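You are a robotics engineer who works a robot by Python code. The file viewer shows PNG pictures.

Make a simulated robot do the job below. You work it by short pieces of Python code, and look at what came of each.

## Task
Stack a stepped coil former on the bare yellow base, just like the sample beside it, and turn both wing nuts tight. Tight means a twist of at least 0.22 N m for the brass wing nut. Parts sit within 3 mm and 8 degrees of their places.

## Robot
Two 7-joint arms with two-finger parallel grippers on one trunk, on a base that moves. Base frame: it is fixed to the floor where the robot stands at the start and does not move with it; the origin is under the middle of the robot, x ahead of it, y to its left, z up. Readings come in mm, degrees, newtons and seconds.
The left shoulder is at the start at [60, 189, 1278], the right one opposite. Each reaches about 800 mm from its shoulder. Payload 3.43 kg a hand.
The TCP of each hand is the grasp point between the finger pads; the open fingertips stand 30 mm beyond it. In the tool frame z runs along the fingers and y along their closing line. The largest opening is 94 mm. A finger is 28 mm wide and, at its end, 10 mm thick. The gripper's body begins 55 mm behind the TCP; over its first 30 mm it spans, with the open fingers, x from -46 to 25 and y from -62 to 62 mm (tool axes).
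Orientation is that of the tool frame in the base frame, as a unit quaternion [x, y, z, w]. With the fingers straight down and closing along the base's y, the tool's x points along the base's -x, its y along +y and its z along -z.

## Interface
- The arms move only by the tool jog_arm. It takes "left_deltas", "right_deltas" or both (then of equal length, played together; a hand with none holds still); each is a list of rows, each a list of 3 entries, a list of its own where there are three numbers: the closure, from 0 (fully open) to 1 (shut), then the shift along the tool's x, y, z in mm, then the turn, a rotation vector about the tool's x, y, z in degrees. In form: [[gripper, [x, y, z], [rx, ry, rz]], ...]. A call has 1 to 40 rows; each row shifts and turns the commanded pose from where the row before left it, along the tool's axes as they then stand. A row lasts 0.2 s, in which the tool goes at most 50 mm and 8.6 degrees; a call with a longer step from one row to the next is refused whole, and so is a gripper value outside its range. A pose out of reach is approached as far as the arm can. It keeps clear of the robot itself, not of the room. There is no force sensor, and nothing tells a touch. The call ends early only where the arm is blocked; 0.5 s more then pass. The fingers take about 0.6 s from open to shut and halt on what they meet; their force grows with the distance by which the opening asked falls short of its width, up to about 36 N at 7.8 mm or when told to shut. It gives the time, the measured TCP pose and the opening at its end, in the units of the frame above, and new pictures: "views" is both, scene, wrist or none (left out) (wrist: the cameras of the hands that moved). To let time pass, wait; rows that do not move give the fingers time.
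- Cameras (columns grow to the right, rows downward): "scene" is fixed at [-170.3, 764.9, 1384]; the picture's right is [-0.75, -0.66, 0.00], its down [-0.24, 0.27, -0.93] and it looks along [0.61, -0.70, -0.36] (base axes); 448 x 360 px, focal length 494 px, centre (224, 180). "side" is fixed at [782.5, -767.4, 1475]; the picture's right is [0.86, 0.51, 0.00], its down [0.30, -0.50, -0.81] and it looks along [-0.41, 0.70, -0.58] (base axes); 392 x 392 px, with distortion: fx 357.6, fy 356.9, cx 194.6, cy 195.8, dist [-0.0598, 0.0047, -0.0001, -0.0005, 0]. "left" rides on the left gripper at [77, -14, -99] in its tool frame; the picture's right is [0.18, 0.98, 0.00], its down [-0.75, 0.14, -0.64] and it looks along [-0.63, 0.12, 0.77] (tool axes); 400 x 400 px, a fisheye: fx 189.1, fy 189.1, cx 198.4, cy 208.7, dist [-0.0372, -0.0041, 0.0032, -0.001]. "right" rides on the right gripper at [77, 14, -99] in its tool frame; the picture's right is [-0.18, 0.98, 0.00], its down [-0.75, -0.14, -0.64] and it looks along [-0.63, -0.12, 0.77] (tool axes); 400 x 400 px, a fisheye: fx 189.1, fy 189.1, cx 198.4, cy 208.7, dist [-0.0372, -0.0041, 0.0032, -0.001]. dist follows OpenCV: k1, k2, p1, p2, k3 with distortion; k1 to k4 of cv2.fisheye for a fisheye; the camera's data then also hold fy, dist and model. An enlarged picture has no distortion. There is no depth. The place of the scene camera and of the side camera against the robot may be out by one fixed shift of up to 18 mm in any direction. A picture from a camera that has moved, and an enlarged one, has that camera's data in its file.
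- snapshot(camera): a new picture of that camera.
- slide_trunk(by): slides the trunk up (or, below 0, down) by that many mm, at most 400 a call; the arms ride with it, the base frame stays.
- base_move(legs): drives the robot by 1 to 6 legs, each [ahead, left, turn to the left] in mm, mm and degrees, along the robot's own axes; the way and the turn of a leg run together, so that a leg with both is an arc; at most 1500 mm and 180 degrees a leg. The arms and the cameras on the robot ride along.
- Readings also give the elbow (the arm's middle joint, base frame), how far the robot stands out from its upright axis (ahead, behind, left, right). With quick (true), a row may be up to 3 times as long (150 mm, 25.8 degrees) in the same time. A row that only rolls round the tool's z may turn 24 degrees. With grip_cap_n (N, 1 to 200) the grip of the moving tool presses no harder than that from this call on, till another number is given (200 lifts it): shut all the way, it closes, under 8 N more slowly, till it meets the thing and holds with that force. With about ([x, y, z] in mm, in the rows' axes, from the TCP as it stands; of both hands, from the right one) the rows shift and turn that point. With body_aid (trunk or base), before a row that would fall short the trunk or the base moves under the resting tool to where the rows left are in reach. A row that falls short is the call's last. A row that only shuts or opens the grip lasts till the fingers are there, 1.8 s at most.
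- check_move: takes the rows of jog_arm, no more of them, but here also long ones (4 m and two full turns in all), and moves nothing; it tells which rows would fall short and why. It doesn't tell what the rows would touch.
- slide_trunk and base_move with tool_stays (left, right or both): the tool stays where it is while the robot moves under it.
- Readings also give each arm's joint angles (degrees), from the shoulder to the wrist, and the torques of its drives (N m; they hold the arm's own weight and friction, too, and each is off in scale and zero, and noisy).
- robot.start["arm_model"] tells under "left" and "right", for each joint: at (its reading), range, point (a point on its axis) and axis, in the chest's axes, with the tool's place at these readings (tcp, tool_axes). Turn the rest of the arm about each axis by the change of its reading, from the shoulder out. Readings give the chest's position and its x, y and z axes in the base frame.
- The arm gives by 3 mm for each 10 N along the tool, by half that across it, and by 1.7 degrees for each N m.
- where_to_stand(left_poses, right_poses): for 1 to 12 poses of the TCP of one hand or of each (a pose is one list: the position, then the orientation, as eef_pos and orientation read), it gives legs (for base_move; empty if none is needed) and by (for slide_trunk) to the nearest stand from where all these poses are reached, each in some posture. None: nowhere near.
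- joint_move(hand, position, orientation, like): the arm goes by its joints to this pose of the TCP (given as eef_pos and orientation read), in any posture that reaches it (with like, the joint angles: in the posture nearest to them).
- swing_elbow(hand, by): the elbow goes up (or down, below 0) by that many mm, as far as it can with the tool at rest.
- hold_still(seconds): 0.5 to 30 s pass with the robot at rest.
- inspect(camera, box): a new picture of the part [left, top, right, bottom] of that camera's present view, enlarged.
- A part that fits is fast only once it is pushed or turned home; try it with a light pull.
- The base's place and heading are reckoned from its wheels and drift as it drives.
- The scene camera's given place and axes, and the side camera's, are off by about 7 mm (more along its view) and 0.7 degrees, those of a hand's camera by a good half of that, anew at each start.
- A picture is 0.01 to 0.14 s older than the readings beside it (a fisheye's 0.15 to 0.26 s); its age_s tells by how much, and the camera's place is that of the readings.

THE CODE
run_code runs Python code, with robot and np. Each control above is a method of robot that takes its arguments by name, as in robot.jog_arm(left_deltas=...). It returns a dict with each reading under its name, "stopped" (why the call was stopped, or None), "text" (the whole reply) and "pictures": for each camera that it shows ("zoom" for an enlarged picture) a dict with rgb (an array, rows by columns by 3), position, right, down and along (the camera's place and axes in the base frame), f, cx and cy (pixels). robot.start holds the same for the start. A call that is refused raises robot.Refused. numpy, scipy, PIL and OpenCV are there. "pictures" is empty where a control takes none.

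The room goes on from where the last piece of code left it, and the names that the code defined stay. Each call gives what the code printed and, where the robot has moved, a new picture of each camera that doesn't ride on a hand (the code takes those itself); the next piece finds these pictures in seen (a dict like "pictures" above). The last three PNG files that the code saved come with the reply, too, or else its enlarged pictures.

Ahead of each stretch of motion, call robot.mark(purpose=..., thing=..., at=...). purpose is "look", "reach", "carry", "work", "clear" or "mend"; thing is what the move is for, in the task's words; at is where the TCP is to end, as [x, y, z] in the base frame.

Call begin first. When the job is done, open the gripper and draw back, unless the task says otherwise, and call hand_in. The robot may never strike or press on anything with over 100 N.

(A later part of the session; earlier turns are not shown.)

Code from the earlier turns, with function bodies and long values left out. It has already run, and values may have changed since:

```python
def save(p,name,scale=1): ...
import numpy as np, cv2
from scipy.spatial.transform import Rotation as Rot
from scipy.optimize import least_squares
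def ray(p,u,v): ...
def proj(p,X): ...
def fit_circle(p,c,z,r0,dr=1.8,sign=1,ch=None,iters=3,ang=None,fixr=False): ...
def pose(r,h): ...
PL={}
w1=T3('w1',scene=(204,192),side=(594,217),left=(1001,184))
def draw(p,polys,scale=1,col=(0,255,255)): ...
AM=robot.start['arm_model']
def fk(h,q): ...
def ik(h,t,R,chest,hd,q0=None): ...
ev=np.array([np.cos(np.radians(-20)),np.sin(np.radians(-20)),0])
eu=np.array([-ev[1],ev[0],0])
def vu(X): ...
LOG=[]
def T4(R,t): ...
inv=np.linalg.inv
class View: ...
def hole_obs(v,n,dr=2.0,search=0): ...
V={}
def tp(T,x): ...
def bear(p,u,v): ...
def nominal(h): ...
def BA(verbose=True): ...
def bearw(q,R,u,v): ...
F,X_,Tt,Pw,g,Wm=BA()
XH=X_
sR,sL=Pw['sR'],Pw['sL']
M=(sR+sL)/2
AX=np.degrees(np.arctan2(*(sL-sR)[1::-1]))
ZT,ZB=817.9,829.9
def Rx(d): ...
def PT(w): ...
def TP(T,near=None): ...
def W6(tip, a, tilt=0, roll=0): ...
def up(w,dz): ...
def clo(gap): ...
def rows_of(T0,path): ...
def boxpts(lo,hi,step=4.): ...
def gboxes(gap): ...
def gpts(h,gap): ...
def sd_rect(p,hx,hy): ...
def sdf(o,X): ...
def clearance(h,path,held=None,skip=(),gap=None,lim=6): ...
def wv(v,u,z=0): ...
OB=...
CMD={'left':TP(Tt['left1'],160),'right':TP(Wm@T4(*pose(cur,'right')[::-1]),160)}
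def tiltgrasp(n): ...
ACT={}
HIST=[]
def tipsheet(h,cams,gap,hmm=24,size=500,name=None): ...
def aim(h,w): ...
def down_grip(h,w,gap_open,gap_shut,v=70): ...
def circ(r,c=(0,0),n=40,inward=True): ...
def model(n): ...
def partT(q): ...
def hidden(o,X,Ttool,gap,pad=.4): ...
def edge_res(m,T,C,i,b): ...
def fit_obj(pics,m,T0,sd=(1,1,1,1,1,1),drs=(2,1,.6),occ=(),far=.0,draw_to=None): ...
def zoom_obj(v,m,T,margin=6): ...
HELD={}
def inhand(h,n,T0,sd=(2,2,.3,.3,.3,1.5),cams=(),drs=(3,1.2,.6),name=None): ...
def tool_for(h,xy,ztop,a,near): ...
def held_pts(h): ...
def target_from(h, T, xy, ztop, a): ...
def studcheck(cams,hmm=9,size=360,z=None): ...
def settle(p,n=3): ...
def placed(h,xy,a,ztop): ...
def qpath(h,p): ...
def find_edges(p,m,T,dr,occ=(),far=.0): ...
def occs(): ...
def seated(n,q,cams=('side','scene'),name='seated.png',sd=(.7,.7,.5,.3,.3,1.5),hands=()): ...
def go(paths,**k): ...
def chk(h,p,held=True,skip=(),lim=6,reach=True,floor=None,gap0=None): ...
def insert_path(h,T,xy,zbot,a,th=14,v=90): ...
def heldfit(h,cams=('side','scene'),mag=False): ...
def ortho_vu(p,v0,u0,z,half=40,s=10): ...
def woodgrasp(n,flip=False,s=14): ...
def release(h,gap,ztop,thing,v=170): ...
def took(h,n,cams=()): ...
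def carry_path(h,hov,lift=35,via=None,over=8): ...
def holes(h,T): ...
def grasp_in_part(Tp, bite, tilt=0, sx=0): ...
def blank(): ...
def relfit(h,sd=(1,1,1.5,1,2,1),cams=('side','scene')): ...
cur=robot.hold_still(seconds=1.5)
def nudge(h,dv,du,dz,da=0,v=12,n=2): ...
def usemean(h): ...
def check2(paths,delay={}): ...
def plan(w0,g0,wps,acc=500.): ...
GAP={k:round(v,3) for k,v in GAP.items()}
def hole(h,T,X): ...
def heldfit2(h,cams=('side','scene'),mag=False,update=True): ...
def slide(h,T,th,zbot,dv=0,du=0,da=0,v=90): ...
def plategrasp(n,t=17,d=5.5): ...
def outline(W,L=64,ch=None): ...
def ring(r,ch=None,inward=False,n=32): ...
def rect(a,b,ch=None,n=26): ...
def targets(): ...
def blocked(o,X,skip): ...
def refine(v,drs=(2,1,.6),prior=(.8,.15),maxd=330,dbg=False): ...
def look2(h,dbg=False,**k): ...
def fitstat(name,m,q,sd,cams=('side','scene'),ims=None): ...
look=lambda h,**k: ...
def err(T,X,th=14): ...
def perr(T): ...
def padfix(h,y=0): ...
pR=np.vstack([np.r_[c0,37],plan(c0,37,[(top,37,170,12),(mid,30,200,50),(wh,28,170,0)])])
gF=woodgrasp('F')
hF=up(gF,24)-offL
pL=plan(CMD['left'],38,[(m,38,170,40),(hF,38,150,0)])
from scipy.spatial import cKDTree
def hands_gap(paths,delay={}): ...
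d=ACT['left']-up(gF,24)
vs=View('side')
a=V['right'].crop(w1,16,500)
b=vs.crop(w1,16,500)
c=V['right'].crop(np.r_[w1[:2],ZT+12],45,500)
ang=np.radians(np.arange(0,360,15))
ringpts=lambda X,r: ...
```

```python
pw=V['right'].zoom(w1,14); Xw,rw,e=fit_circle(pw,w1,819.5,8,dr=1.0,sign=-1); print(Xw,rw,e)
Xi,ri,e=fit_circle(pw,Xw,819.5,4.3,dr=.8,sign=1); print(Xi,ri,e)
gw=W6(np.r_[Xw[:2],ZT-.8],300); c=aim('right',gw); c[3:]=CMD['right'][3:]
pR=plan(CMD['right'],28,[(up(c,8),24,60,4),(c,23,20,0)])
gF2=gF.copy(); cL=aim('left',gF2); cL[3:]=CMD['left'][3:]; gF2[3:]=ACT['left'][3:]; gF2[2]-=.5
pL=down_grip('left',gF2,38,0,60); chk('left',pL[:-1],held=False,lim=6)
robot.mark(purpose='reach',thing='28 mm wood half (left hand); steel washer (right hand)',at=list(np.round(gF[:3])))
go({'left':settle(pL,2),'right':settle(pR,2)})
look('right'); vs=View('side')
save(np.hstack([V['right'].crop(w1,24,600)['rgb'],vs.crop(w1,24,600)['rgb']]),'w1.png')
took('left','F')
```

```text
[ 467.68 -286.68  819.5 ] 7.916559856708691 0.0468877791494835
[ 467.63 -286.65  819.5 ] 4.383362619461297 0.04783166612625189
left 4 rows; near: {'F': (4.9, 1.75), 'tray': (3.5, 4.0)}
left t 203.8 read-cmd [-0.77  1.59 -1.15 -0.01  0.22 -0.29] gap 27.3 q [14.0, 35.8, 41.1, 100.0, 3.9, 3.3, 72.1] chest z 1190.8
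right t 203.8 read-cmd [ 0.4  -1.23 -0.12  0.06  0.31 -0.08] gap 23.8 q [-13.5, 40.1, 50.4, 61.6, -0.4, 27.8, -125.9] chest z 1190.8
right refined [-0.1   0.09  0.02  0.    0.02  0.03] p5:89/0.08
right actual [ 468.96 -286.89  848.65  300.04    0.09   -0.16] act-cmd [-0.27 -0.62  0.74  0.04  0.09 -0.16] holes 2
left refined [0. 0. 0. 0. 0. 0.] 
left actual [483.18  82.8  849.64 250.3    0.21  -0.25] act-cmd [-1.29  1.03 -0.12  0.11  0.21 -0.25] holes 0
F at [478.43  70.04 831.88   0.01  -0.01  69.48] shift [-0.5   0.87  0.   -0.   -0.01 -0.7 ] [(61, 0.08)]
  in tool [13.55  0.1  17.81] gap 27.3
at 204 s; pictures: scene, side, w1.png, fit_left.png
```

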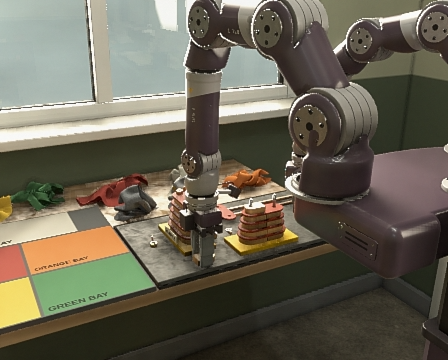

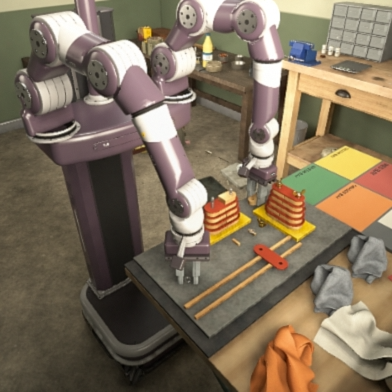

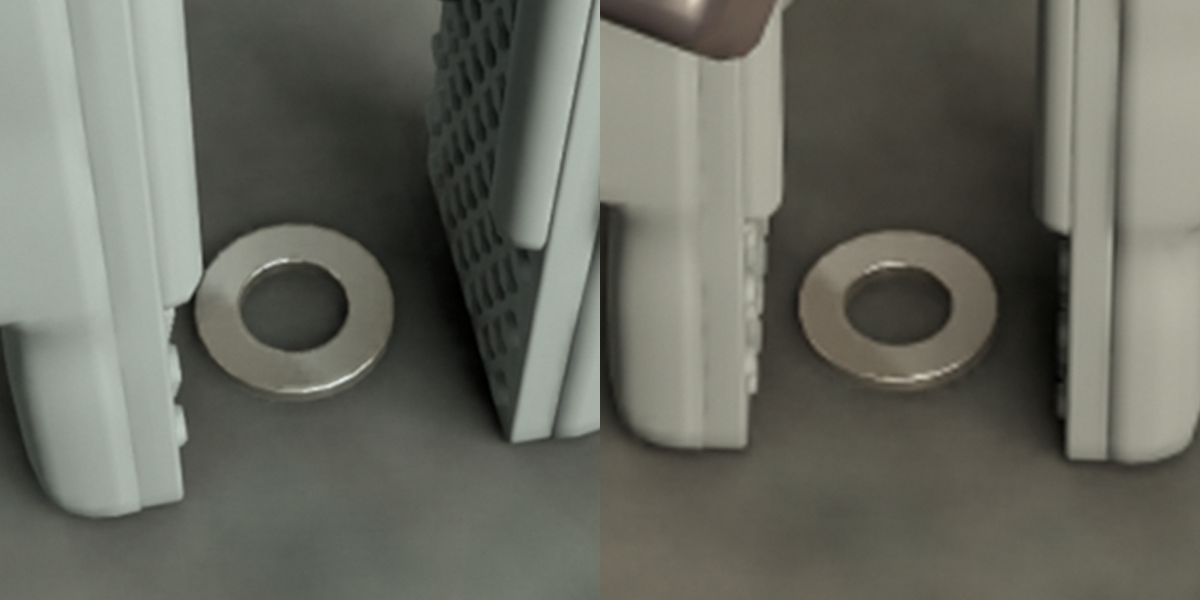

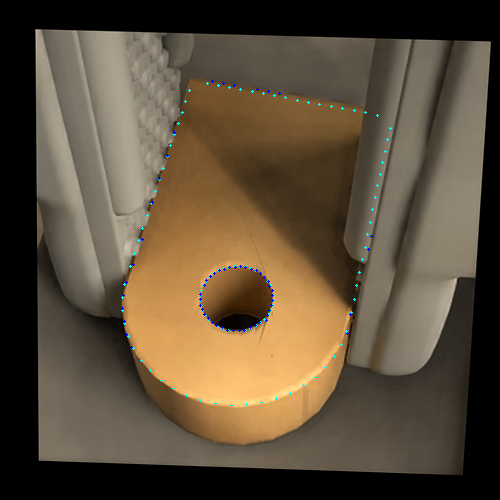

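```python
def wcam(h,X,z):
    v=View(h); v.T=PT(ACT[h])@XH[h]; p=v.zoom(X,14); Xi,ri,e=fit_circle(p,X,z,4.35,dr=1.0,sign=1); o,d=ray(p,*proj(p,Xi)); Tt=PT(ACT[h]); o=tp(inv(Tt),o); d=Tt[:3,:3].T@d
    return o+d*(28.4-o[2])/d[2],e
print(wcam('right',Xw,819.5),cur['right_joint torques'])
w=tool_for('left',sR,932.76+14+7.5,AX,250); w[4:]=0; tgt=w-np.array([-1,.5,.5,0,0,0]); print(tgt)
c0=CMD['left'].copy(); a=c0.copy(); a[2]=tgt[2]+8; b=up(tgt,8)
# go round the near side of the stack
pL=plan(c0,0,[(a,0,180,35),(b,0,200,8),(tgt,0,60,0)])
chk('left',pL,lim=8)
c=CMD['right'].copy(); c[2]-=1.5; pR=plan(CMD['right'],23,[(c,23,8,0)])
print(hands_gap({'left':pL,'right':pR}))
```

```text
(array([-0.4 ,  1.23, 28.4 ]), 0.041384029973870806) [0.76, -13.82, -8.46, -3.65, -0.04, -0.26, 0.12]
[440.92 -96.47 971.51 250.71   0.     0.  ]
left 12 rows; near: {'tray': (1.6, 0.0), 'held-tray': (-0.0, 0.0), 'held-sR': (6.8, 12.0)}
[201, 201, 201, 201, 201, 191, 168, 136, 103, 73, 53, 44, 43]
at 204 s; pictures: scene, side, 1828_zoom.png
```

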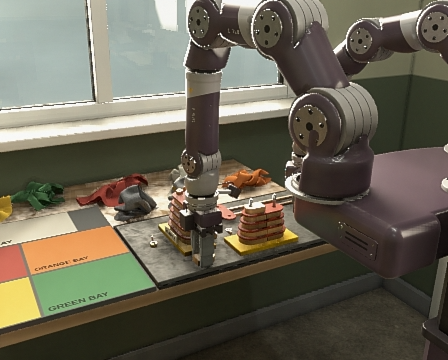

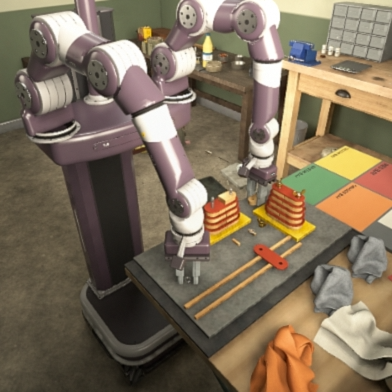

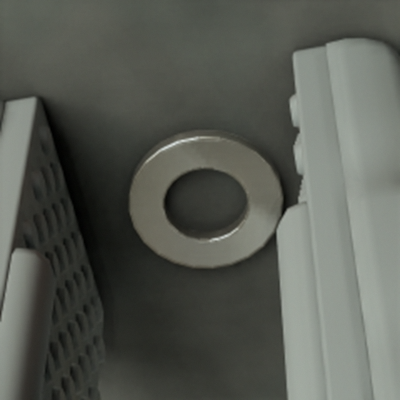

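```python
def armpts(h,q=None):
    q=cur[h+'_joint angles'] if q is None else q
    t,R,pts=fk(h,q); C=T4(np.array(cur['chest axes']).T,cur['chest position']); return tp(Wm@C,np.vstack([pts,t]))
P=armpts('right'); print(np.c_[[vu(x) for x in P],P[:,2]])
def segd(X,a,b):
    t=np.clip((X-a)@(b-a)/((b-a)@(b-a)),0,1); return np.linalg.norm(X-a-t[:,None]*(b-a),axis=1).min()
X=tp(PT(pL[-1]),gpts('left',28)); print([round(segd(X,P[i],P[i+1])) for i in range(1,7) if np.linalg.norm(P[i]-P[i+1])>1])
check2({'left':pL,'right':pR},{})
```

```text
[[-314.78 -286.73 1091.42]
 [-314.75 -286.58 1191.42]
 [-215.36 -262.02 1312.71]
 [ -61.49 -224.22 1276.5 ]
 [   7.5  -207.33 1216.18]
 [  91.03 -187.04 1053.62]
 [  91.13 -187.28  983.62]
 [  91.46 -187.8   848.62]]
[285, 177, 147, 78, 91, 129]
at 204 s; pictures: scene, side
```

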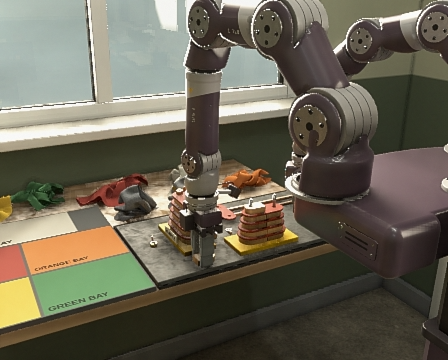

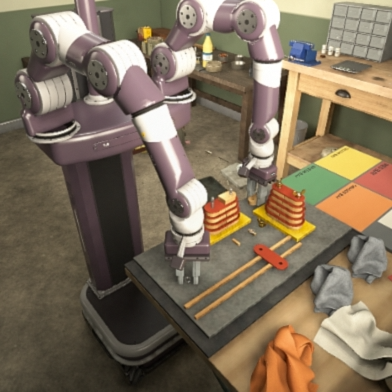

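```python
robot.mark(purpose='carry',thing='28 mm wood half',at=list(np.round(tgt[:3])))
go({'left':settle(pL,3),'right':pR})
print(wcam('right',Xw,819.5),cur['right_joint torques'])
h='left'; look(h); T=heldfit2(h); hole(h,T,sR)
```

```text
left t 207.1 read-cmd [-0.13  2.36 -0.31  0.13 -0.03  0.16] gap 27.3 q [-18.8, 19.8, 30.9, 107.3, 0.2, 21.9, 109.2] chest z 1191.5
right t 207.1 read-cmd [ 0.5  -1.33  1.28  0.22  0.1   0.06] gap 23.6 q [-13.5, 40.3, 50.2, 61.4, -0.1, 27.9, -126.3] chest z 1191.5
(array([-0.51,  1.33, 28.4 ]), 0.024999441332618666) [1.34, -12.46, -7.3, -3.13, -0.22, -0.55, 0.07]
left refined [ 0.3   0.02  0.47  0.02 -0.11  0.  ] base:34/0.10 sL:15/0.05 p5:127/0.05
left actual [439.28 -93.76 972.96 250.77   0.05   0.18] act-cmd [-1.63  2.71  1.45  0.05  0.05  0.18] holes 2
F in-hand shift [ 0.36 -0.31 -2.05 -0.01 -1.   -0.26] [(70, 0.06), (46, 0.1), (1, 0.08)] gap 27.3
  SLIPPED
  hole-stud v,u,z [-0.77  2.58  6.36] tilt [-0.45 -1.18] yaw -0.2
at 207 s; pictures: scene, side, fit.png
```

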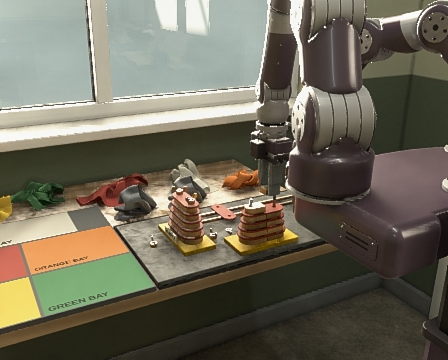

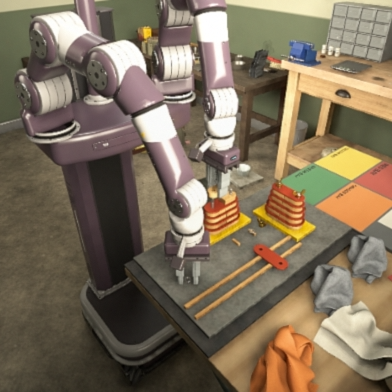

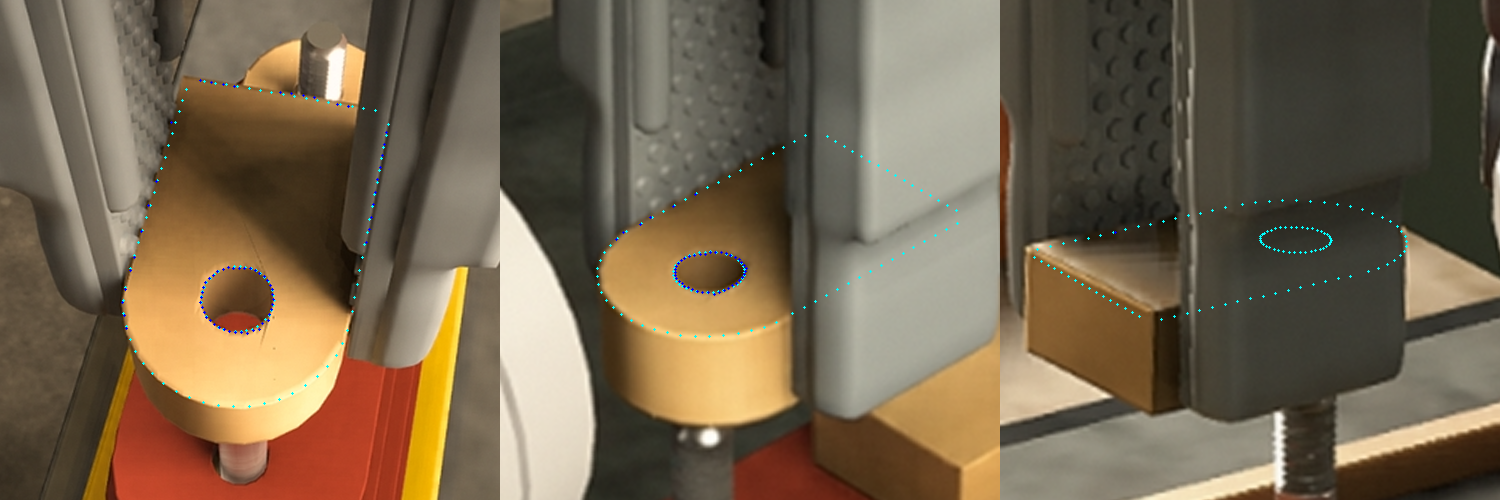

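```python
def refit(h,sd=(1,.5,1.5,.1,.15,.7),cams=('side','scene'),mag=True):
    n=HELD[h][0]; m=model(n); T0=PT(ACT[h])@HELD[h][1]
    q=np.r_[T0[:3,3],np.degrees(np.arctan2(T0[1,0],T0[0,0]))]; T0=partT(q)
    if mag: k=m['K']==0; m2=dict(X=m['X'],N=m['N'],K=m['K'],ch=None)
    else: m2=m
    pics=[zoom_obj(V[h],m,T0,12)]+[zoom_obj(View(c),m,T0,12) for c in cams]; ims=[]
    T,x,e,sg=fit_obj(pics,m2,T0,sd,(1.4,.9,.6),occ=occs(),far=-.02,draw_to=ims)
    print(x,e,sg); save(np.hstack(ims),'fit.png'); return T
T=refit(h); hole(h,T,sR); HELD[h]=('F',inv(PT(ACT[h]))@T); print(HELD[h][1][:3,3])
```

```text
[-0.04 -0.04  0.11 -0.01 -0.04  0.54] [(54, 0.06), (45, 0.09), (4, 0.12)] [0.07 0.05 0.08 0.1  0.14 0.46]
  hole-stud v,u,z [-0.84  2.26  6.47] tilt [-0.01 -0.04] yaw 0.34
[13.22 -0.26 19.75]
at 207 s; pictures: fit.png
```

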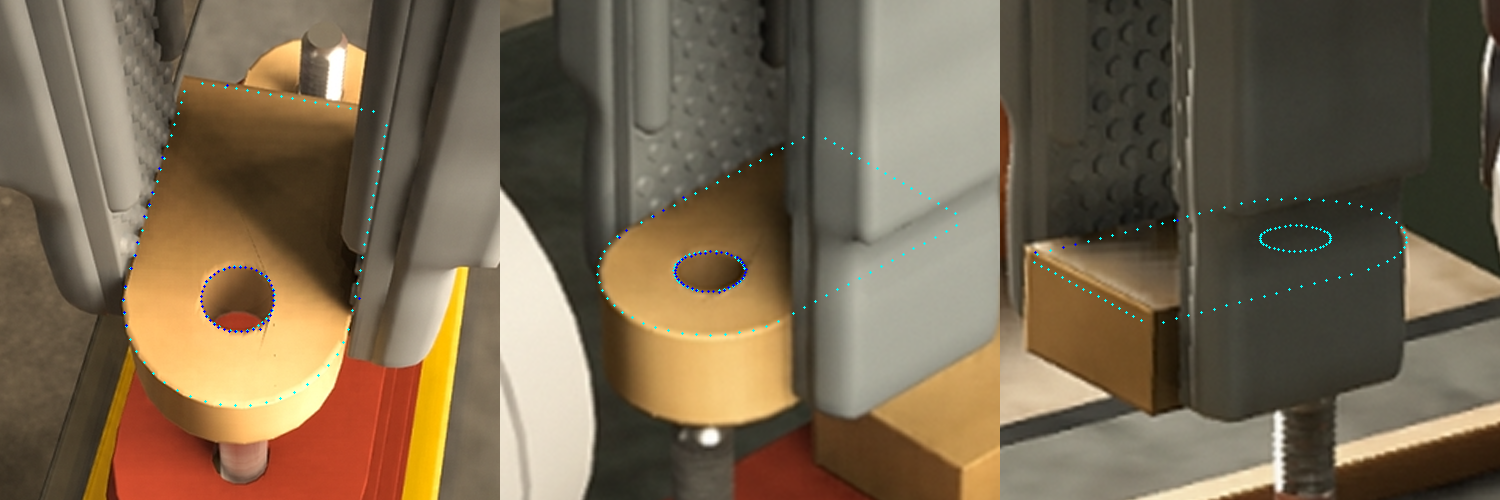

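```python
c=CMD[h].copy(); c[:3]+=.8*ev-2.5*eu+[0,0,-4.6]
pL=settle(plan(CMD[h],0,[(c,0,12,0)]),3)
cR=CMD['right'].copy(); pR=np.array([np.r_[cR,19.5],np.r_[cR,0]])
go({'left':pL,'right':pR})
look(h); T=refit(h,sd=(1,.5,1.5,.1,2,.7)); hole(h,T,sR)
print(wcam('right',Xw,819.5),cur['right_joint torques'])
vr=View('right'); vr.T=PT(ACT['right'])@XH['right']; vs=View('side')
save(np.hstack([vr.crop(w1,20,600)['rgb'],vs.crop(w1,20,600)['rgb']]),'w1.png')
```

```text
left t 208.4 read-cmd [-1.01  1.18  1.19  0.13 -0.03  0.16] gap 27.2 q [-19.6, 20.6, 31.0, 106.6, 0.1, 21.6, 110.0] chest z 1190.5
right t 208.4 read-cmd [-0.5  -2.43  1.98 -0.19 -0.1  -0.06] gap 13.8 q [-13.4, 40.3, 50.3, 61.5, -0.1, 27.9, -125.9] chest z 1190.5
left refined [ 0.21 -0.07  0.6   0.02 -0.1  -0.02] base:32/0.05 sL:17/0.04 p5:128/0.04
left actual [439.06 -98.96 968.3  250.75   0.04   0.17] act-cmd [-1.75  0.13  1.39  0.04  0.04  0.17] holes 2
[-0.55 -0.13  1.07  0.   -1.46  0.25] [(71, 0.05), (46, 0.09), (6, 0.08)] [0.06 0.05 0.08 0.1  0.19 0.27]
  hole-stud v,u,z [ 0.85 -2.91  2.88] tilt [ 0.01 -1.46] yaw 0.59
(array([-1.14, -0.1 , 28.4 ]), 0.04558894323744722) [-0.17, -11.48, -6.93, -2.75, 0.22, -0.25, 0.09]
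at 208 s; pictures: scene, side, fit.png, w1.png
```

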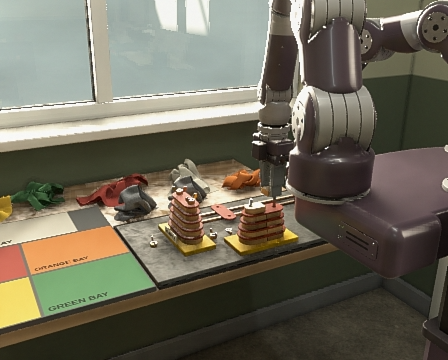

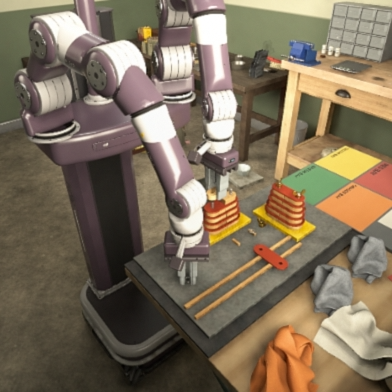

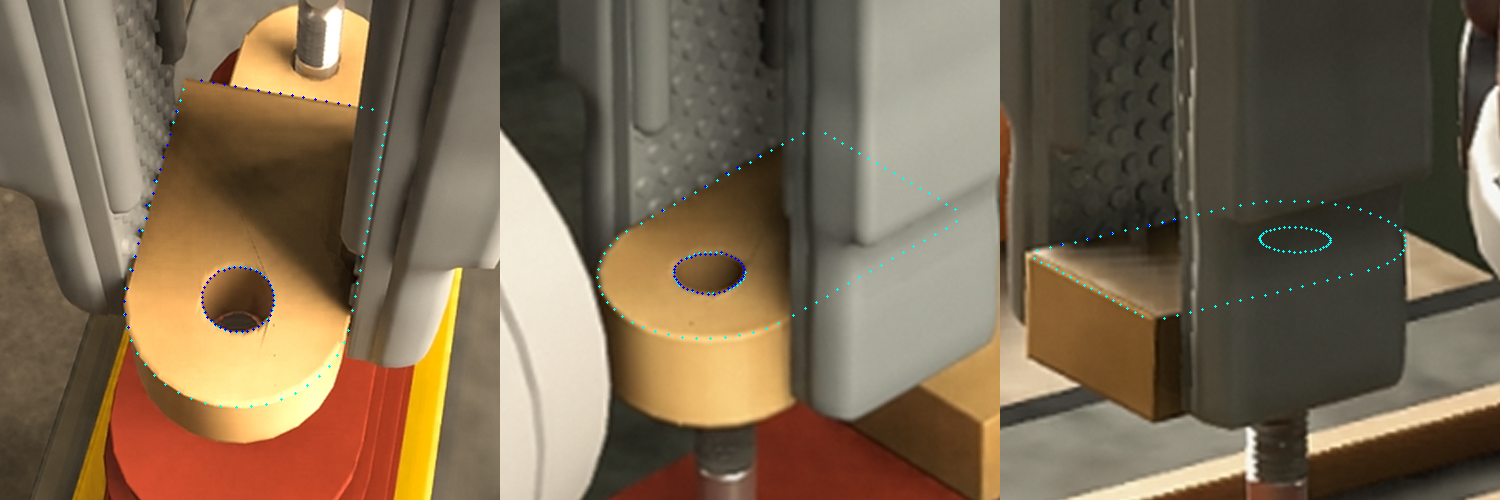

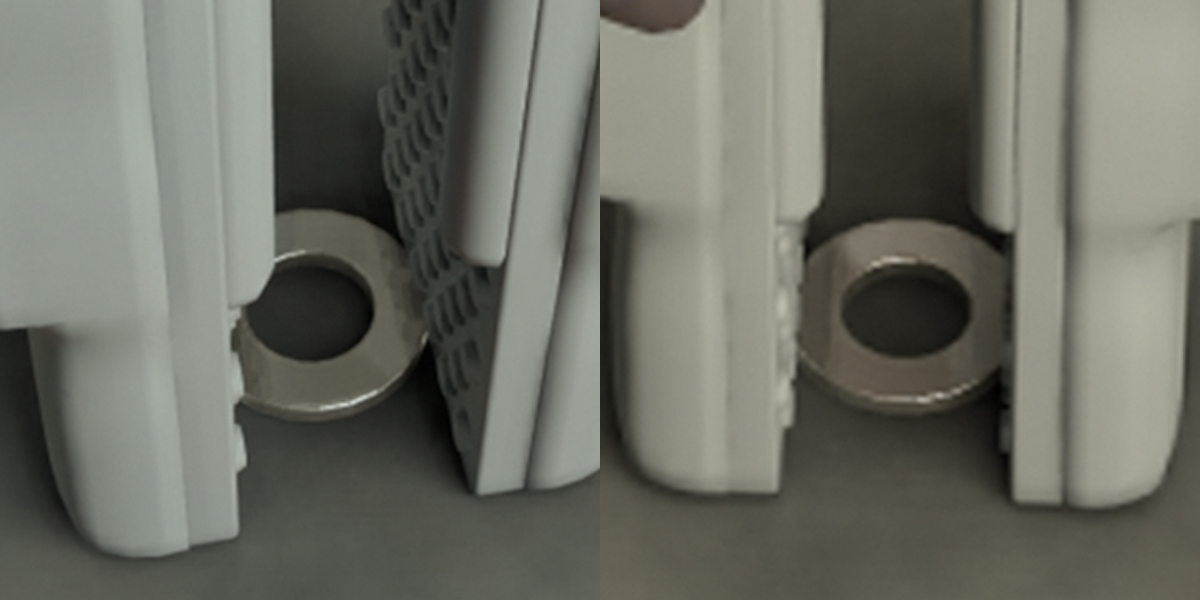

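```python
nudge(h,-.6,2.4,-.8,n=3)
look(h); T=refit(h,sd=(1,.5,1.5,.1,2,.7)); hole(h,T,sR)
```

```text
left t 209.5 read-cmd [-0.48  0.22  0.49  0.13 -0.03  0.16] gap 27.2 q [-19.2, 20.5, 31.2, 106.9, 0.1, 21.3, 109.6] chest z 1190.5
left refined [ 0.22  0.03  0.54  0.03 -0.09  0.  ] base:33/0.09 sL:20/0.05 p5:127/0.05
left actual [439.39 -96.41 967.79 250.75   0.     0.13] act-cmd [-1.68  0.22  1.68  0.04  0.    0.13] holes 2
[-0.53 -0.14  1.   -0.   -1.61  0.3 ] [(72, 0.06), (46, 0.11), (8, 0.04)] [0.06 0.05 0.08 0.1  0.18 0.25]
  hole-stud v,u,z [ 0.28 -0.33  2.29] tilt [ 0.01 -1.61] yaw 0.63
at 210 s; pictures: scene, side, fit.png
```

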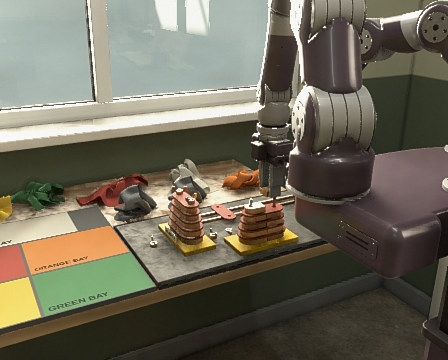

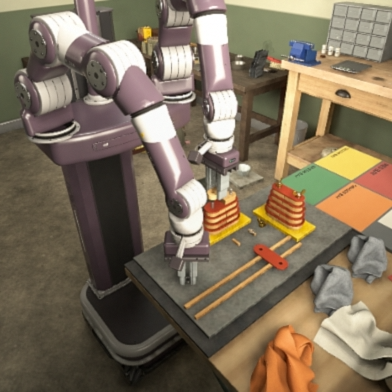

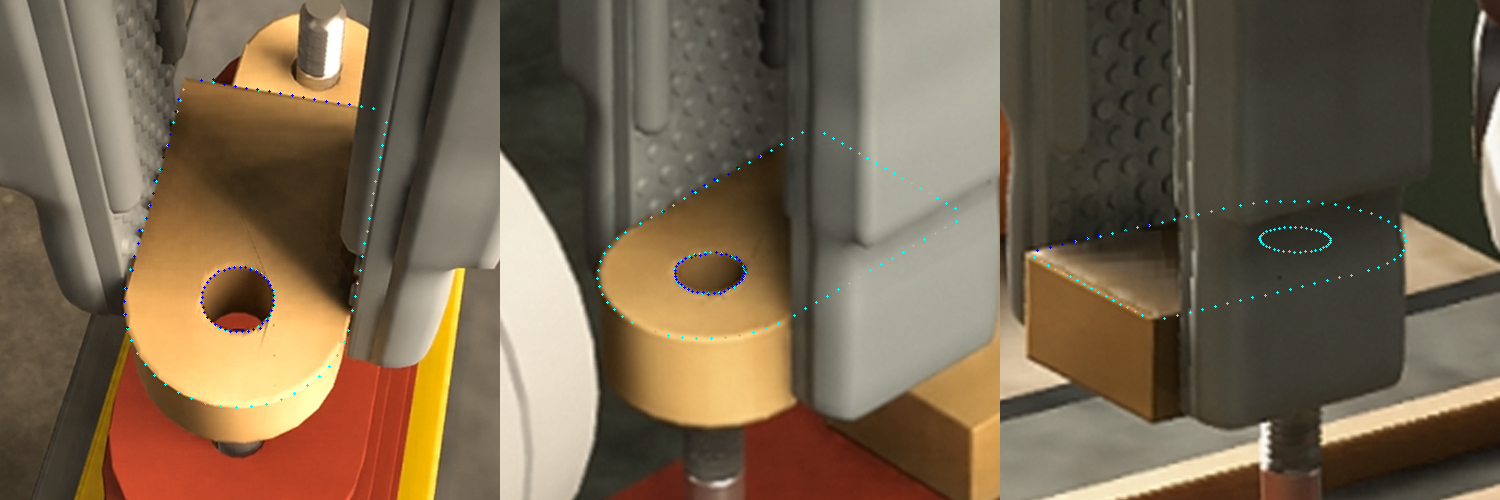

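```python
p=slide(h,T,14,ZB+72-.5); go({h:settle(p,2)})
look(h); HELD[h]=('F',HELD[h][1]); T=refit(h,sd=(1,.5,1.5,.1,2,.7)); hole(h,T,np.r_[sR[:2],ZB+72])
```

```text
left t 211.2 read-cmd [-1.88  2.72  0.64  0.13  0.29  0.21] gap 27.2 q [-19.0, 24.9, 33.7, 104.9, 0.5, 16.0, 109.1] chest z 1190.5
left refined [ 0.05 -0.12  0.17 -0.01 -0.03 -0.02] base:26/0.14 p5:126/0.05
left actual [439.15 -94.89 934.03 250.81   0.3    0.27] act-cmd [-1.92  1.75  1.57  0.1   0.3   0.27] holes 2
[-0.64 -0.21  1.05 -0.   -1.5   0.33] [(43, 0.11), (33, 0.06), (9, 0.09)] [0.09 0.07 0.11 0.1  0.39 0.3 ]
  hole-stud v,u,z [-0.33  0.79 -0.49] tilt [ 0.01 -1.5 ] yaw 0.72
at 211 s; pictures: scene, side, fit.png
```

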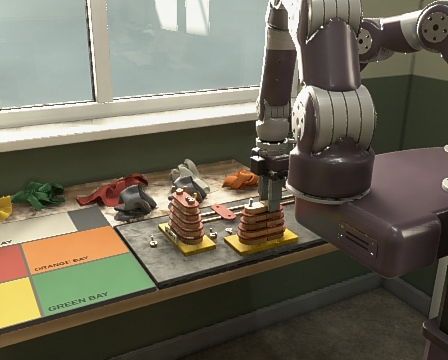

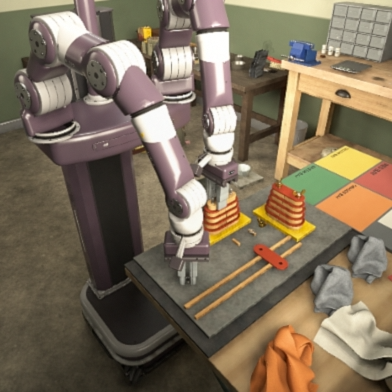

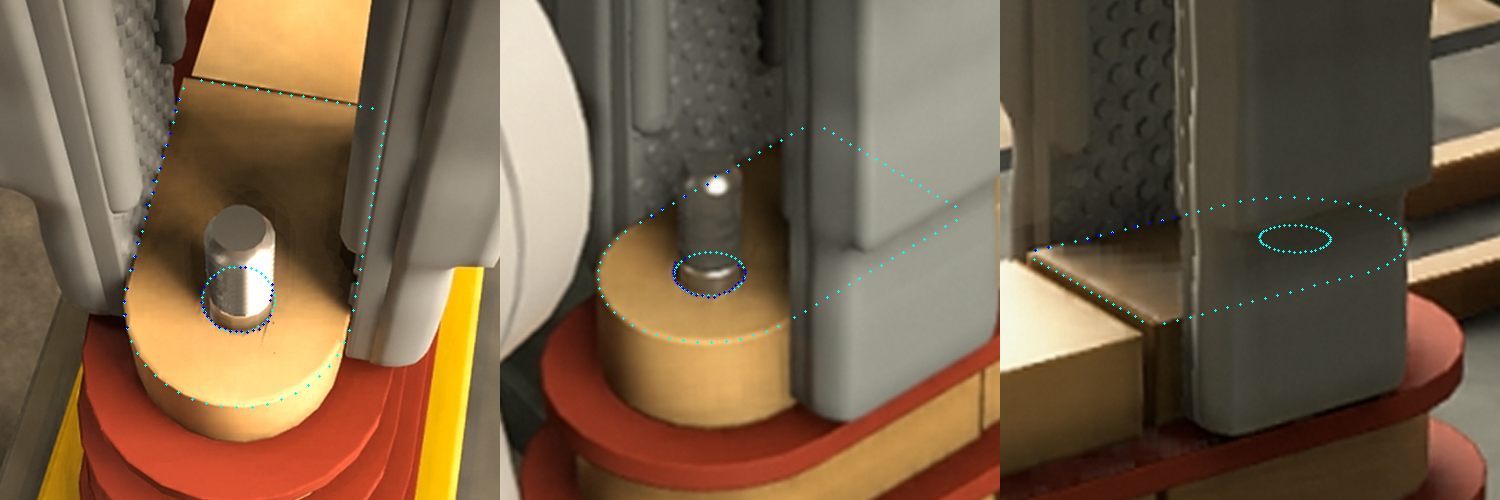

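```python
for e in HIST:
    if abs(e[1][4])>5: print(e[0],e[1],np.round(vu(e[1])))
g5=plategrasp('p5'); print(g5,vu(g5))
for r in LOG:
    for hh in ('left','right'):
        E=TP(Wm@T4(*pose(r,hh)[::-1]),160)
        if abs(E[4])>5: print(r['time_s'],hh,E,r[hh+'_joint angles'],r[hh+'_finger_gap'])
```

```text
left [508.12 149.01 880.88  69.74  30.     0.  ] [-20. 235.]
right [ 445.72 -218.53  880.88   69.86   30.      0.  ] [  47. -132.]
left [510.26 149.11 852.44  69.89  30.22  -0.12] [-18. 236.]
right [ 446.73 -219.43  854.09   69.93   30.39   -0.3 ] [  49. -132.]
right [ 435.05 -112.88  973.01   70.9    30.39   -0.29] [  1. -36.]
right [ 434.58 -114.68  969.78   70.51   30.51   -0.12] [  1. -38.]
right [ 435.05 -114.83  946.54   70.34   30.45   -0.02] [  2. -38.]
right [ 434.3  -113.85  864.99   70.35   30.43   -0.16] [  1. -37.]
right [ 434.3  -113.85  864.99   70.35   30.43   -0.16] [  1. -37.]
left [460.11 -46.05 971.37 249.83  30.22  -0.12] [ 2. 35.]
left [459.58 -46.43 880.71 249.21  30.38   0.11] [ 1. 35.]
left [459.58 -46.43 863.98 249.21  30.38   0.11] [ 1. 35.]
right [ 530.71 -332.21  879.48  160.08  -16.9    -0.1 ] [ 166. -209.]
right [ 530.67 -332.05  852.98  160.05  -17.1    -0.12] [ 166. -209.]
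right [444.83 -82.06 968.53 249.9  -17.26  -0.11] [-0. -4.]
right [446.67 -81.67 962.73 249.9  -17.26  -0.11] [ 1. -3.]
right [446.23 -81.88 890.16 250.   -17.26  -0.11] [ 1. -3.]
right [626.6  -68.14 870.18 160.1  -17.    -0.1 ] [166.  72.]
right [625.72 -68.51 852.58 160.1  -17.    -0.1 ] [165.  71.]
right [625.72 -68.51 852.58 160.1  -17.    -0.1 ] [165.  71.]
right [445.21 -84.71 967.16 250.27 -17.08  -0.16] [ 1. -6.]
right [445.08 -83.86 961.26 250.07 -17.08  -0.16] [ 1. -5.]
right [444.84 -83.19 961.26 250.07 -17.08  -0.16] [ 0. -5.]
right [444.74 -82.3  960.26 250.07 -17.08  -0.16] [-0. -4.]
right [444.56 -83.09 906.32 250.07 -17.08  -0.16] [-0. -5.]
right [ 555.92 -263.31  875.48  160.1   -17.1    -0.1 ] [ 166. -136.]
right [ 555.92 -263.31  851.58  160.1   -17.1    -0.1 ] [ 166. -136.]
right [446.02 -82.94 967.25 249.97 -16.96  -0.28] [ 1. -4.]
right [446.02 -82.94 961.55 249.97 -16.96  -0.28] [ 1. -4.]
right [446.36 -82.71 924.65 249.97 -16.96  -0.28] [ 1. -4.]
[ 605.02 -126.3   853.18  160.    -17.      0.  ] [165.47   9.59]
8.2 left [505.75 149.34 881.3   69.59  29.88   0.19] [8.0, 29.0, 50.6, 95.6, -90.1, 29.5, -9.9] 62.9
8.2 right [ 444.66 -217.09  880.5    69.81   29.6     0.34] [-8.5, 28.7, 60.3, 70.4, 64.3, 32.9, 40.0] 63.0
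9.9 left [508.55 148.85 851.7   69.63  30.44  -0.06] [7.8, 34.2, 52.3, 90.5, -93.8, 30.1, -5.5] 51.1
9.9 right [ 445.37 -219.49  853.1    69.84   30.32   -0.47] [-7.8, 32.3, 63.9, 64.4, 67.1, 32.7, 36.6] 51.1
12.4 left [508.45 148.95 851.7   69.63  30.44  -0.06] [7.8, 34.3, 52.3, 90.6, -93.7, 30.1, -5.6] 51.1
12.4 right [ 432.95 -112.04  971.7    70.97   30.19   -0.55] [-25.2, 11.1, 57.1, 84.3, 65.7, 29.9, 55.6] 51.1
13.1 left [508.35 148.95 851.7   69.63  30.44  -0.06] [7.8, 34.3, 52.2, 90.6, -93.7, 30.1, -5.6] 51.1
13.1 right [ 433.66 -113.94  969.2    70.33   30.18   -0.38] [-24.9, 11.1, 57.7, 84.2, 66.4, 29.7, 55.0] 51.1
14.8 left [508.15 149.25 851.7   69.74  30.27  -0.12] [7.8, 34.4, 52.0, 90.6, -93.5, 30.0, -5.8] 51.1
14.8 right [ 434.57 -115.53  946.4    70.24   30.59    0.23] [-24.4, 14.3, 60.3, 80.3, 69.3, 29.8, 51.2] 51.1
16.6 left [508.25 149.05 851.7   69.74  30.27  -0.12] [7.9, 34.3, 52.2, 90.6, -93.6, 30.0, -5.7] 51.1
16.6 right [ 433.96 -114.23  864.1    70.43   30.38   -0.11] [-24.7, 26.0, 68.9, 65.8, 79.6, 27.8, 39.7] 51.1
19.1 left [508.35 149.05 851.7   69.63  30.44  -0.06] [7.8, 34.4, 52.1, 90.5, -93.5, 30.1, -5.8] 51.1
19.1 right [ 434.86 -112.33  976.     70.35   30.34   -0.19] [-25.0, 11.1, 55.6, 85.6, 65.4, 30.1, 56.4] 61.1
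25.6 left [458.9  -45.44 969.8  249.87  30.19  -0.25] [8.3, 25.3, 29.8, 110.2, 59.2, 35.2, 25.9] 51.1
28.3 left [459.2  -46.24 879.6  249.15  30.6    0.1 ] [8.5, 37.6, 39.7, 97.1, 71.7, 31.9, 10.1] 51.1
29.6 left [458.8  -46.64 863.2  249.09  30.42   0.09] [8.3, 40.0, 41.0, 94.5, 73.4, 31.4, 8.4] 51.1
31.6 left [459.4  -45.74 979.6  249.12  30.35  -0.02] [8.6, 23.8, 29.5, 110.5, 57.4, 36.3, 27.4] 61.3
91.6 right [ 529.   -332.07  878.6   160.09  -16.72    0.07] [-10.2, 42.6, 39.7, 70.2, -16.1, 11.4, 25.9] 61.1
93.9 right [ 530.8  -332.76  853.5   159.94  -17.18   -0.03] [-10.2, 46.3, 41.0, 66.6, -18.6, 9.6, 28.3] 52.8
98.0 right [442.64 -81.3  967.4  249.79 -17.2    0.04] [-35.3, 17.4, 50.6, 79.7, 33.2, 25.7, -83.4] 52.8
99.3 right [444.93 -80.69 961.6  249.79 -17.2    0.04] [-35.4, 18.7, 50.7, 78.6, 33.5, 25.4, -83.6] 52.8
101.4 right [446.54 -81.19 888.9  249.89 -17.35   0.03] [-35.2, 27.8, 57.8, 68.3, 42.6, 20.8, -93.6] 52.8
103.2 right [447.13 -80.38 979.8  250.22 -17.2    0.11] [-35.2, 16.6, 49.6, 79.3, 31.3, 27.6, -81.7] 62.6
133.6 right [626.78 -67.19 867.1  159.96 -16.94   0.01] [-40.2, 76.2, 14.4, 35.3, -16.4, 42.1, 51.6] 54.7
134.8 right [625.69 -68.5  852.3  159.96 -16.94   0.01] [-40.1, 79.2, 13.8, 33.6, -16.7, 41.4, 51.8] 54.7
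136.3 right [625.49 -68.8  852.4  159.98 -16.96   0.13] [-40.1, 79.0, 13.9, 33.8, -16.7, 41.4, 51.9] 46.7
140.6 right [444.85 -84.29 966.7  250.28 -17.07  -0.11] [-34.6, 17.9, 50.3, 79.5, 33.4, 26.1, -84.8] 46.7
141.9 right [445.06 -86.59 960.7  249.87 -17.    -0.08] [-34.6, 18.7, 50.7, 78.9, 33.9, 25.5, -84.9] 46.7
142.8 right [443.75 -85.1  961.1  249.87 -17.    -0.08] [-34.7, 18.6, 50.8, 79.0, 34.0, 25.4, -84.9] 46.7
143.9 right [446.15 -83.49 958.8  249.87 -17.    -0.08] [-35.0, 18.9, 50.7, 78.8, 34.0, 25.3, -84.6] 46.7
145.8 right [444.35 -84.69 906.5  250.03 -17.17  -0.08] [-34.9, 25.3, 56.3, 71.7, 40.8, 21.5, -92.3] 46.7
147.4 right [443.64 -83.   977.6  249.87 -17.    -0.08] [-35.0, 16.5, 49.4, 80.4, 31.7, 27.1, -82.2] 56.7
176.3 right [ 555.25 -265.27  875.2   159.98  -17.07    0.11] [-19.4, 42.8, 44.6, 59.7, -19.4, 17.7, 37.4] 51.4
177.5 right [ 553.74 -263.67  852.1   159.98  -17.07    0.11] [-19.5, 46.9, 45.0, 56.7, -21.1, 16.4, 39.2] 51.3
178.2 right [ 554.14 -263.97  852.2   160.02  -17.25   -0.27] [-19.3, 46.8, 44.9, 57.0, -20.5, 15.8, 38.6] 40.5
182.3 right [444.74 -82.49 966.   249.9  -16.87   0.12] [-35.0, 15.1, 55.4, 75.1, 30.7, 27.8, -81.1] 40.5
183.2 right [443.94 -83.3  961.   249.9  -16.87   0.12] [-35.1, 15.6, 56.0, 74.7, 31.4, 27.1, -81.8] 40.5
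184.9 right [444.14 -83.39 923.6  249.89 -16.78   0.05] [-35.0, 20.6, 58.8, 70.3, 35.0, 24.5, -86.0] 40.5
186.5 right [445.54 -82.09 973.   249.89 -16.78   0.05] [-35.2, 14.7, 54.4, 75.5, 29.5, 28.7, -79.6] 50.8
at 211 s; pictures: none, as the robot has not moved
```

```python
placed('left',sR,AX,ZB+86); OB.pop('w1',None)
tip5=g5[:3]+30*PT(g5)[:3,2]; g5L=W6(tip5,340,17); print(g5L)
c0=CMD['left'].copy(); top=c0.copy(); top[2]=978
offL=np.array([-1.4,.8,1.5,0,0,0]); h5=up(g5L,22)-offL; mid=h5.copy(); mid[2]=960
pL=np.vstack([np.r_[c0,37],plan(c0,37,[(top,37,170,12),(mid,46,200,60),(h5,46,170,0)])])
chk('left',pL,held=False,lim=10)
c=CMD['right'].copy(); pR=plan(c,0,[(up(c,8),0,25,2),(up(c,24),0,60,0)])
print(hands_gap({'left':pL,'right':pR})); check2({'left':pL,'right':pR},{})
print(clearance('left',[np.r_[up(g5L,20),46],np.r_[g5L,46],np.r_[g5L,36]],lim=10))
print(robot.check_move(left_deltas=rows_of(PT(CMD['left']),pL))['text'])
```

```text
[ 605.02 -126.3   853.18  340.     17.      0.  ]
left 19 rows; near: {'H': (7.3, 1.0), 'C': (6.2, 1.0), 'p4': (2.0, 1.0), 'E': (5.0, 0.0), 'F': (3.3, 1.75)}
Traceback (most recent call last):
  File "code128", line 6, in <module>
    chk('left',pL,held=False,lim=10)
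    ~~~^^^^^^^^^^^^^^^^^^^^^^^^^^^^^
RuntimeError: left hand would fall short: row 15, 16 (row 15: joint 7 at its end (1 is at the shoulder); short by 13.0 mm and 7.0 degrees; another posture of the arm reaches the last pose; with body_aid the robot looks for a place from which the rows are in reach)
at 211 s; pictures: scene, side
```

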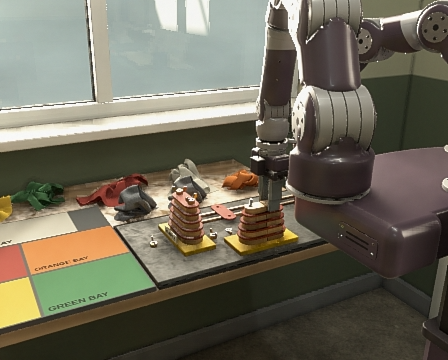

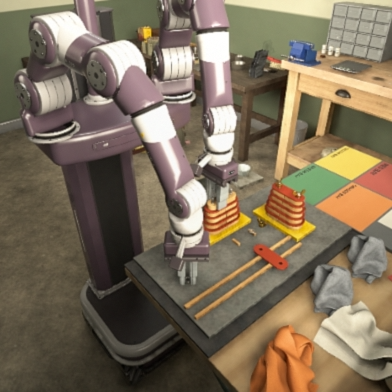

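```python
t=17;d=5.5;u5=vu(PL['p5'])[1]
tipB=wv(2*171.0-160.85-14*np.cos(np.radians(t)),u5,ZT+8-d+14*np.sin(np.radians(t))); print(vu(OB['railA'][1]),vu(OB['railB'][1]),vu(PL['p5']))
g5L=W6(tipB,340,-17); print(g5L,vu(g5L))
h5=up(g5L,22)-offL; mid=h5.copy(); mid[2]=960
pL=np.vstack([np.r_[c0,37],plan(c0,37,[(top,37,170,12),(mid,46,200,60),(h5,46,170,0)])])
chk('left',pL,held=False,lim=10)
print(hands_gap({'left':pL,'right':pR})); check2({'left':pL,'right':pR},{})
print(clearance('left',[np.r_[up(g5L,20),46],np.r_[g5L,46],np.r_[g5L,36]],lim=10))
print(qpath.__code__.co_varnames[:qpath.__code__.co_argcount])
for w in (g5L,W6(np.r_[M[:2],936],250,-17),W6(np.r_[M[:2],936],430,-17),W6(np.r_[M[:2],914],250,-17),W6(np.r_[M[:2],914],430,-17)):
    Tb=inv(Wm)@PT(w); print(w[3:],ik('left',Tb[:3,3],Tb[:3,:3],np.array(cur['chest position']),-19.9,np.array([-10,40,30,80,0,30,0.])))
```

```text
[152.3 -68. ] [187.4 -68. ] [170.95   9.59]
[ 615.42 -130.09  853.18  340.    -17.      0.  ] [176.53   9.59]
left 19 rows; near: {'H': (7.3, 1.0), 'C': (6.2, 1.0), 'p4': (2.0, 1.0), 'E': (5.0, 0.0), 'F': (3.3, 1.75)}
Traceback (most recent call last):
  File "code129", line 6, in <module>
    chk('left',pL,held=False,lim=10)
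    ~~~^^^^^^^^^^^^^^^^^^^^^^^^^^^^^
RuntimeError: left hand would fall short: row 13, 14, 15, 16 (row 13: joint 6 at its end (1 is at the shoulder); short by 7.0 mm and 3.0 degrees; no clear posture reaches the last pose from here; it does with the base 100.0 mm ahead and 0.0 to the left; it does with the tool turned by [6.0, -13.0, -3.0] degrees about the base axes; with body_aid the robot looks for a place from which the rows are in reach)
at 211 s; pictures: scene, side
```

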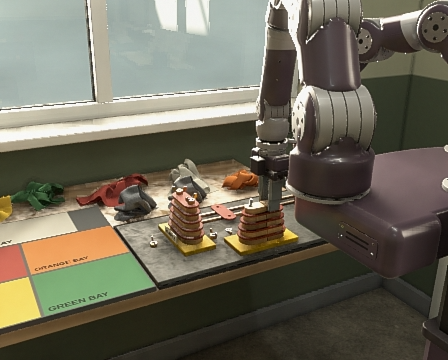

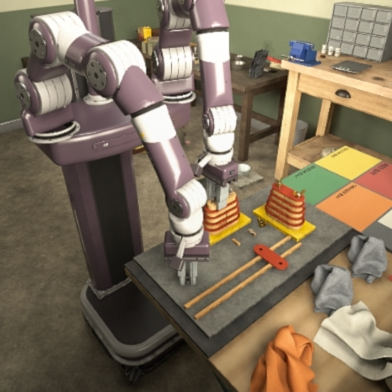

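```python
print(AM['left']['range'])
g5L=W6(tip5,340,17); h5=up(g5L,22)-offL; mid=h5.copy(); mid[2]=955; mid[3]=325; mid[4]=3
pL=np.vstack([np.r_[c0,37],plan(c0,37,[(top,37,170,12),(mid,46,200,50),(h5,46,170,0)])])
def trace(h,p,every=1):
    q=np.array(cur[h+'_joint angles'],float); C=inv(Wm@T4(np.array(cur['chest axes']).T,cur['chest position'])); lo,hi=np.array(AM[h]['range']).T
    for i,w in enumerate(p):
        Tb=C@PT(w); q0=q.copy()
        def f(x):
            a,b,_=fk(h,x); return np.r_[a-Tb[:3,3],300*Rot.from_matrix(b@Tb[:3,:3].T).as_rotvec(),.02*(x-q0)]
        q=least_squares(f,q).x
        if i%every==0 or i==len(p)-1: print(i,np.round(w[2:5]),np.round(q))
trace('left',pL,2)
print(robot.check_move(left_deltas=rows_of(PT(CMD['left']),pL))['text'])
```

```text
[[-129.0, 129.0], [-18.0, 155.0], [-26.0, 95.0], [2.0, 147.0], [-164.0, 164.0], [-115.0, 55.0], [-172.0, 172.0]]
0 [932. 251.   0.] [-19.  26.  33. 104.  -0.  17. 110.]
2 [965. 251.   0.] [-19.  21.  31. 106.  -0.  22. 110.]
4 [976. 257.   0.] [-18.  21.  29. 104.   0.  25. 114.]
6 [971. 272.   1.] [-15.  26.  27.  98.   1.  27. 126.]
8 [967. 287.   1.] [-13.  32.  25.  92.   2.  30. 139.]
10 [962. 303.   2.] [-12.  37.  22.  85.   2.  34. 153.]
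12 [957. 318.   3.] [-10.  43.  20.  78.   1.  37. 167.]
14 [928. 330.   8.] [-10.  46.  21.  76.   0.  28. 179.]
16 [881. 339.  16.] [-11.  47.  29.  76. -12.  12. 201.]
17 [874. 340.  17.] [-11.  47.  33.  74. -18.  11. 208.]
left hand would fall short: row 15, 17 (row 15: joint 7 at its end (1 is at the shoulder); short by 10.0 mm and 4.0 degrees; another posture of the arm reaches the last pose; with body_aid the robot looks for a place from which the rows are in reach)
at 211 s; pictures: scene, side
```

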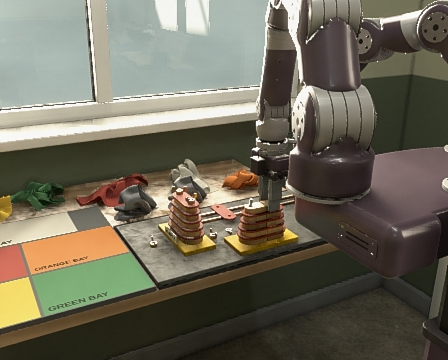

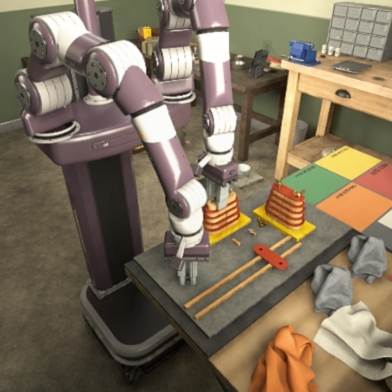

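```python
g5L=plategrasp('p5'); h5=up(g5L,22)-offL; mid=h5.copy(); mid[2]=955; mid[3]=175; mid[4]=-6
pL=np.vstack([np.r_[c0,37],plan(c0,37,[(top,37,170,12),(mid,46,200,50),(h5,46,170,0)])])
trace('left',pL,3)
chk('left',pL,held=False,lim=10)
print(hands_gap({'left':pL,'right':pR})); check2({'left':pL,'right':pR},{})
print(clearance('left',[np.r_[up(g5L,20),46],np.r_[g5L,46],np.r_[g5L,36]],lim=10))
```

```text
0 [932. 251.   0.] [-19.  26.  33. 104.  -0.  17. 110.]
3 [977. 249.  -0.] [-19.  20.  30. 106.  -0.  24. 108.]
6 [971. 229.  -2.] [-17.  27.  27.  98.  -4.  28.  89.]
9 [964. 206.  -4.] [-14.  34.  23.  89.  -6.  31.  65.]
12 [958. 183.  -5.] [-12.  42.  20.  80.  -6.  34.  40.]
15 [906. 166. -13.] [-11.  47.  23.  79. -11.  19.  27.]
17 [874. 160. -17.] [-11.  49.  28.  77. -19.  10.  29.]
left 18 rows; near: {'H': (7.3, 1.0), 'C': (6.2, 1.0), 'p4': (2.0, 1.0), 'E': (5.0, 0.0), 'F': (3.3, 2.0)}
[43, 43, 43, 44, 42, 40, 38, 39, 41, 43, 46, 51, 57, 66, 76, 85, 87, 93, 94]
{'p5': (-0.0, 2.0), 'railA': (3.0, 2.0), 'tray': (2.5, 2.0), 'railB': (1.5, 1.0)}
at 211 s; pictures: scene, side
```

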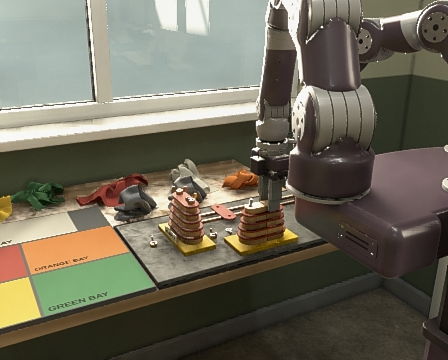

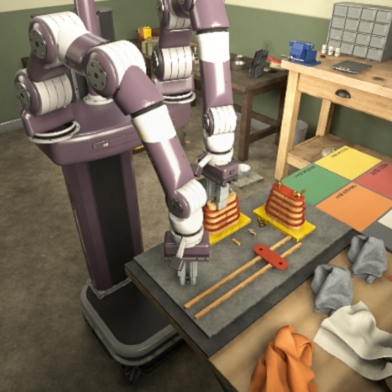

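```python
robot.mark(purpose='reach',thing='36 mm red plate',at=list(np.round(g5L[:3])))
go({'left':settle(pL,3),'right':pR},delay={'right':11})
look('left'); d=ACT['left']-up(g5L,22); print('left err',d[:3]@ev,d[:3]@eu,d[2],d[3:])
Tf=seated('F',[*sR[:2],ZB+86,AX])
Xh=tp(PT(ACT['right']),[-1,0,28.4]); print(wcam('right',Xh,Xh[2]))
vr=View('right'); vr.T=PT(ACT['right'])@XH['right']; vs=View('side')
save(np.hstack([vr.crop(Xh,20,600)['rgb'],vs.crop(Xh,20,600)['rgb']]),'w1.png')
```

```text
left t 215.8 read-cmd [-1.01  2.13 -0.98 -0.16 -0.08  0.09] gap 45.2 q [-10.8, 48.1, 28.5, 77.8, -18.7, 9.1, 28.4] chest z 1192.2
right t 215.8 read-cmd [ 0.5  -1.23  2.08 -0.19  0.04  0.16] gap 13.1 q [-13.4, 40.2, 50.3, 61.6, -0.1, 27.7, -125.9] chest z 1192.2
left refined [-0.01  0.01 -0.16 -0.01 -0.    0.  ] p5:131/0.08
left actual [ 605.47 -124.9   875.21  159.8   -17.12    0.07] act-cmd [-0.95  2.2   1.53 -0.2  -0.12  0.07] holes 2
left err -0.060338804917668194 1.4706109544822774 0.029738225015194075 [-0.2  -0.12  0.07]
F seated: off (part axes) [-0.16 -0.03 -0.08 -0.   -0.27  0.98] sd [0.11 0.17 0.07 0.27 0.2  0.36] [(29, 0.02), (22, 0.07)]
(array([-0.43, -0.03, 28.4 ]), 0.3168636887378302)
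at 216 s; pictures: scene, side, seated.png, w1.png
```

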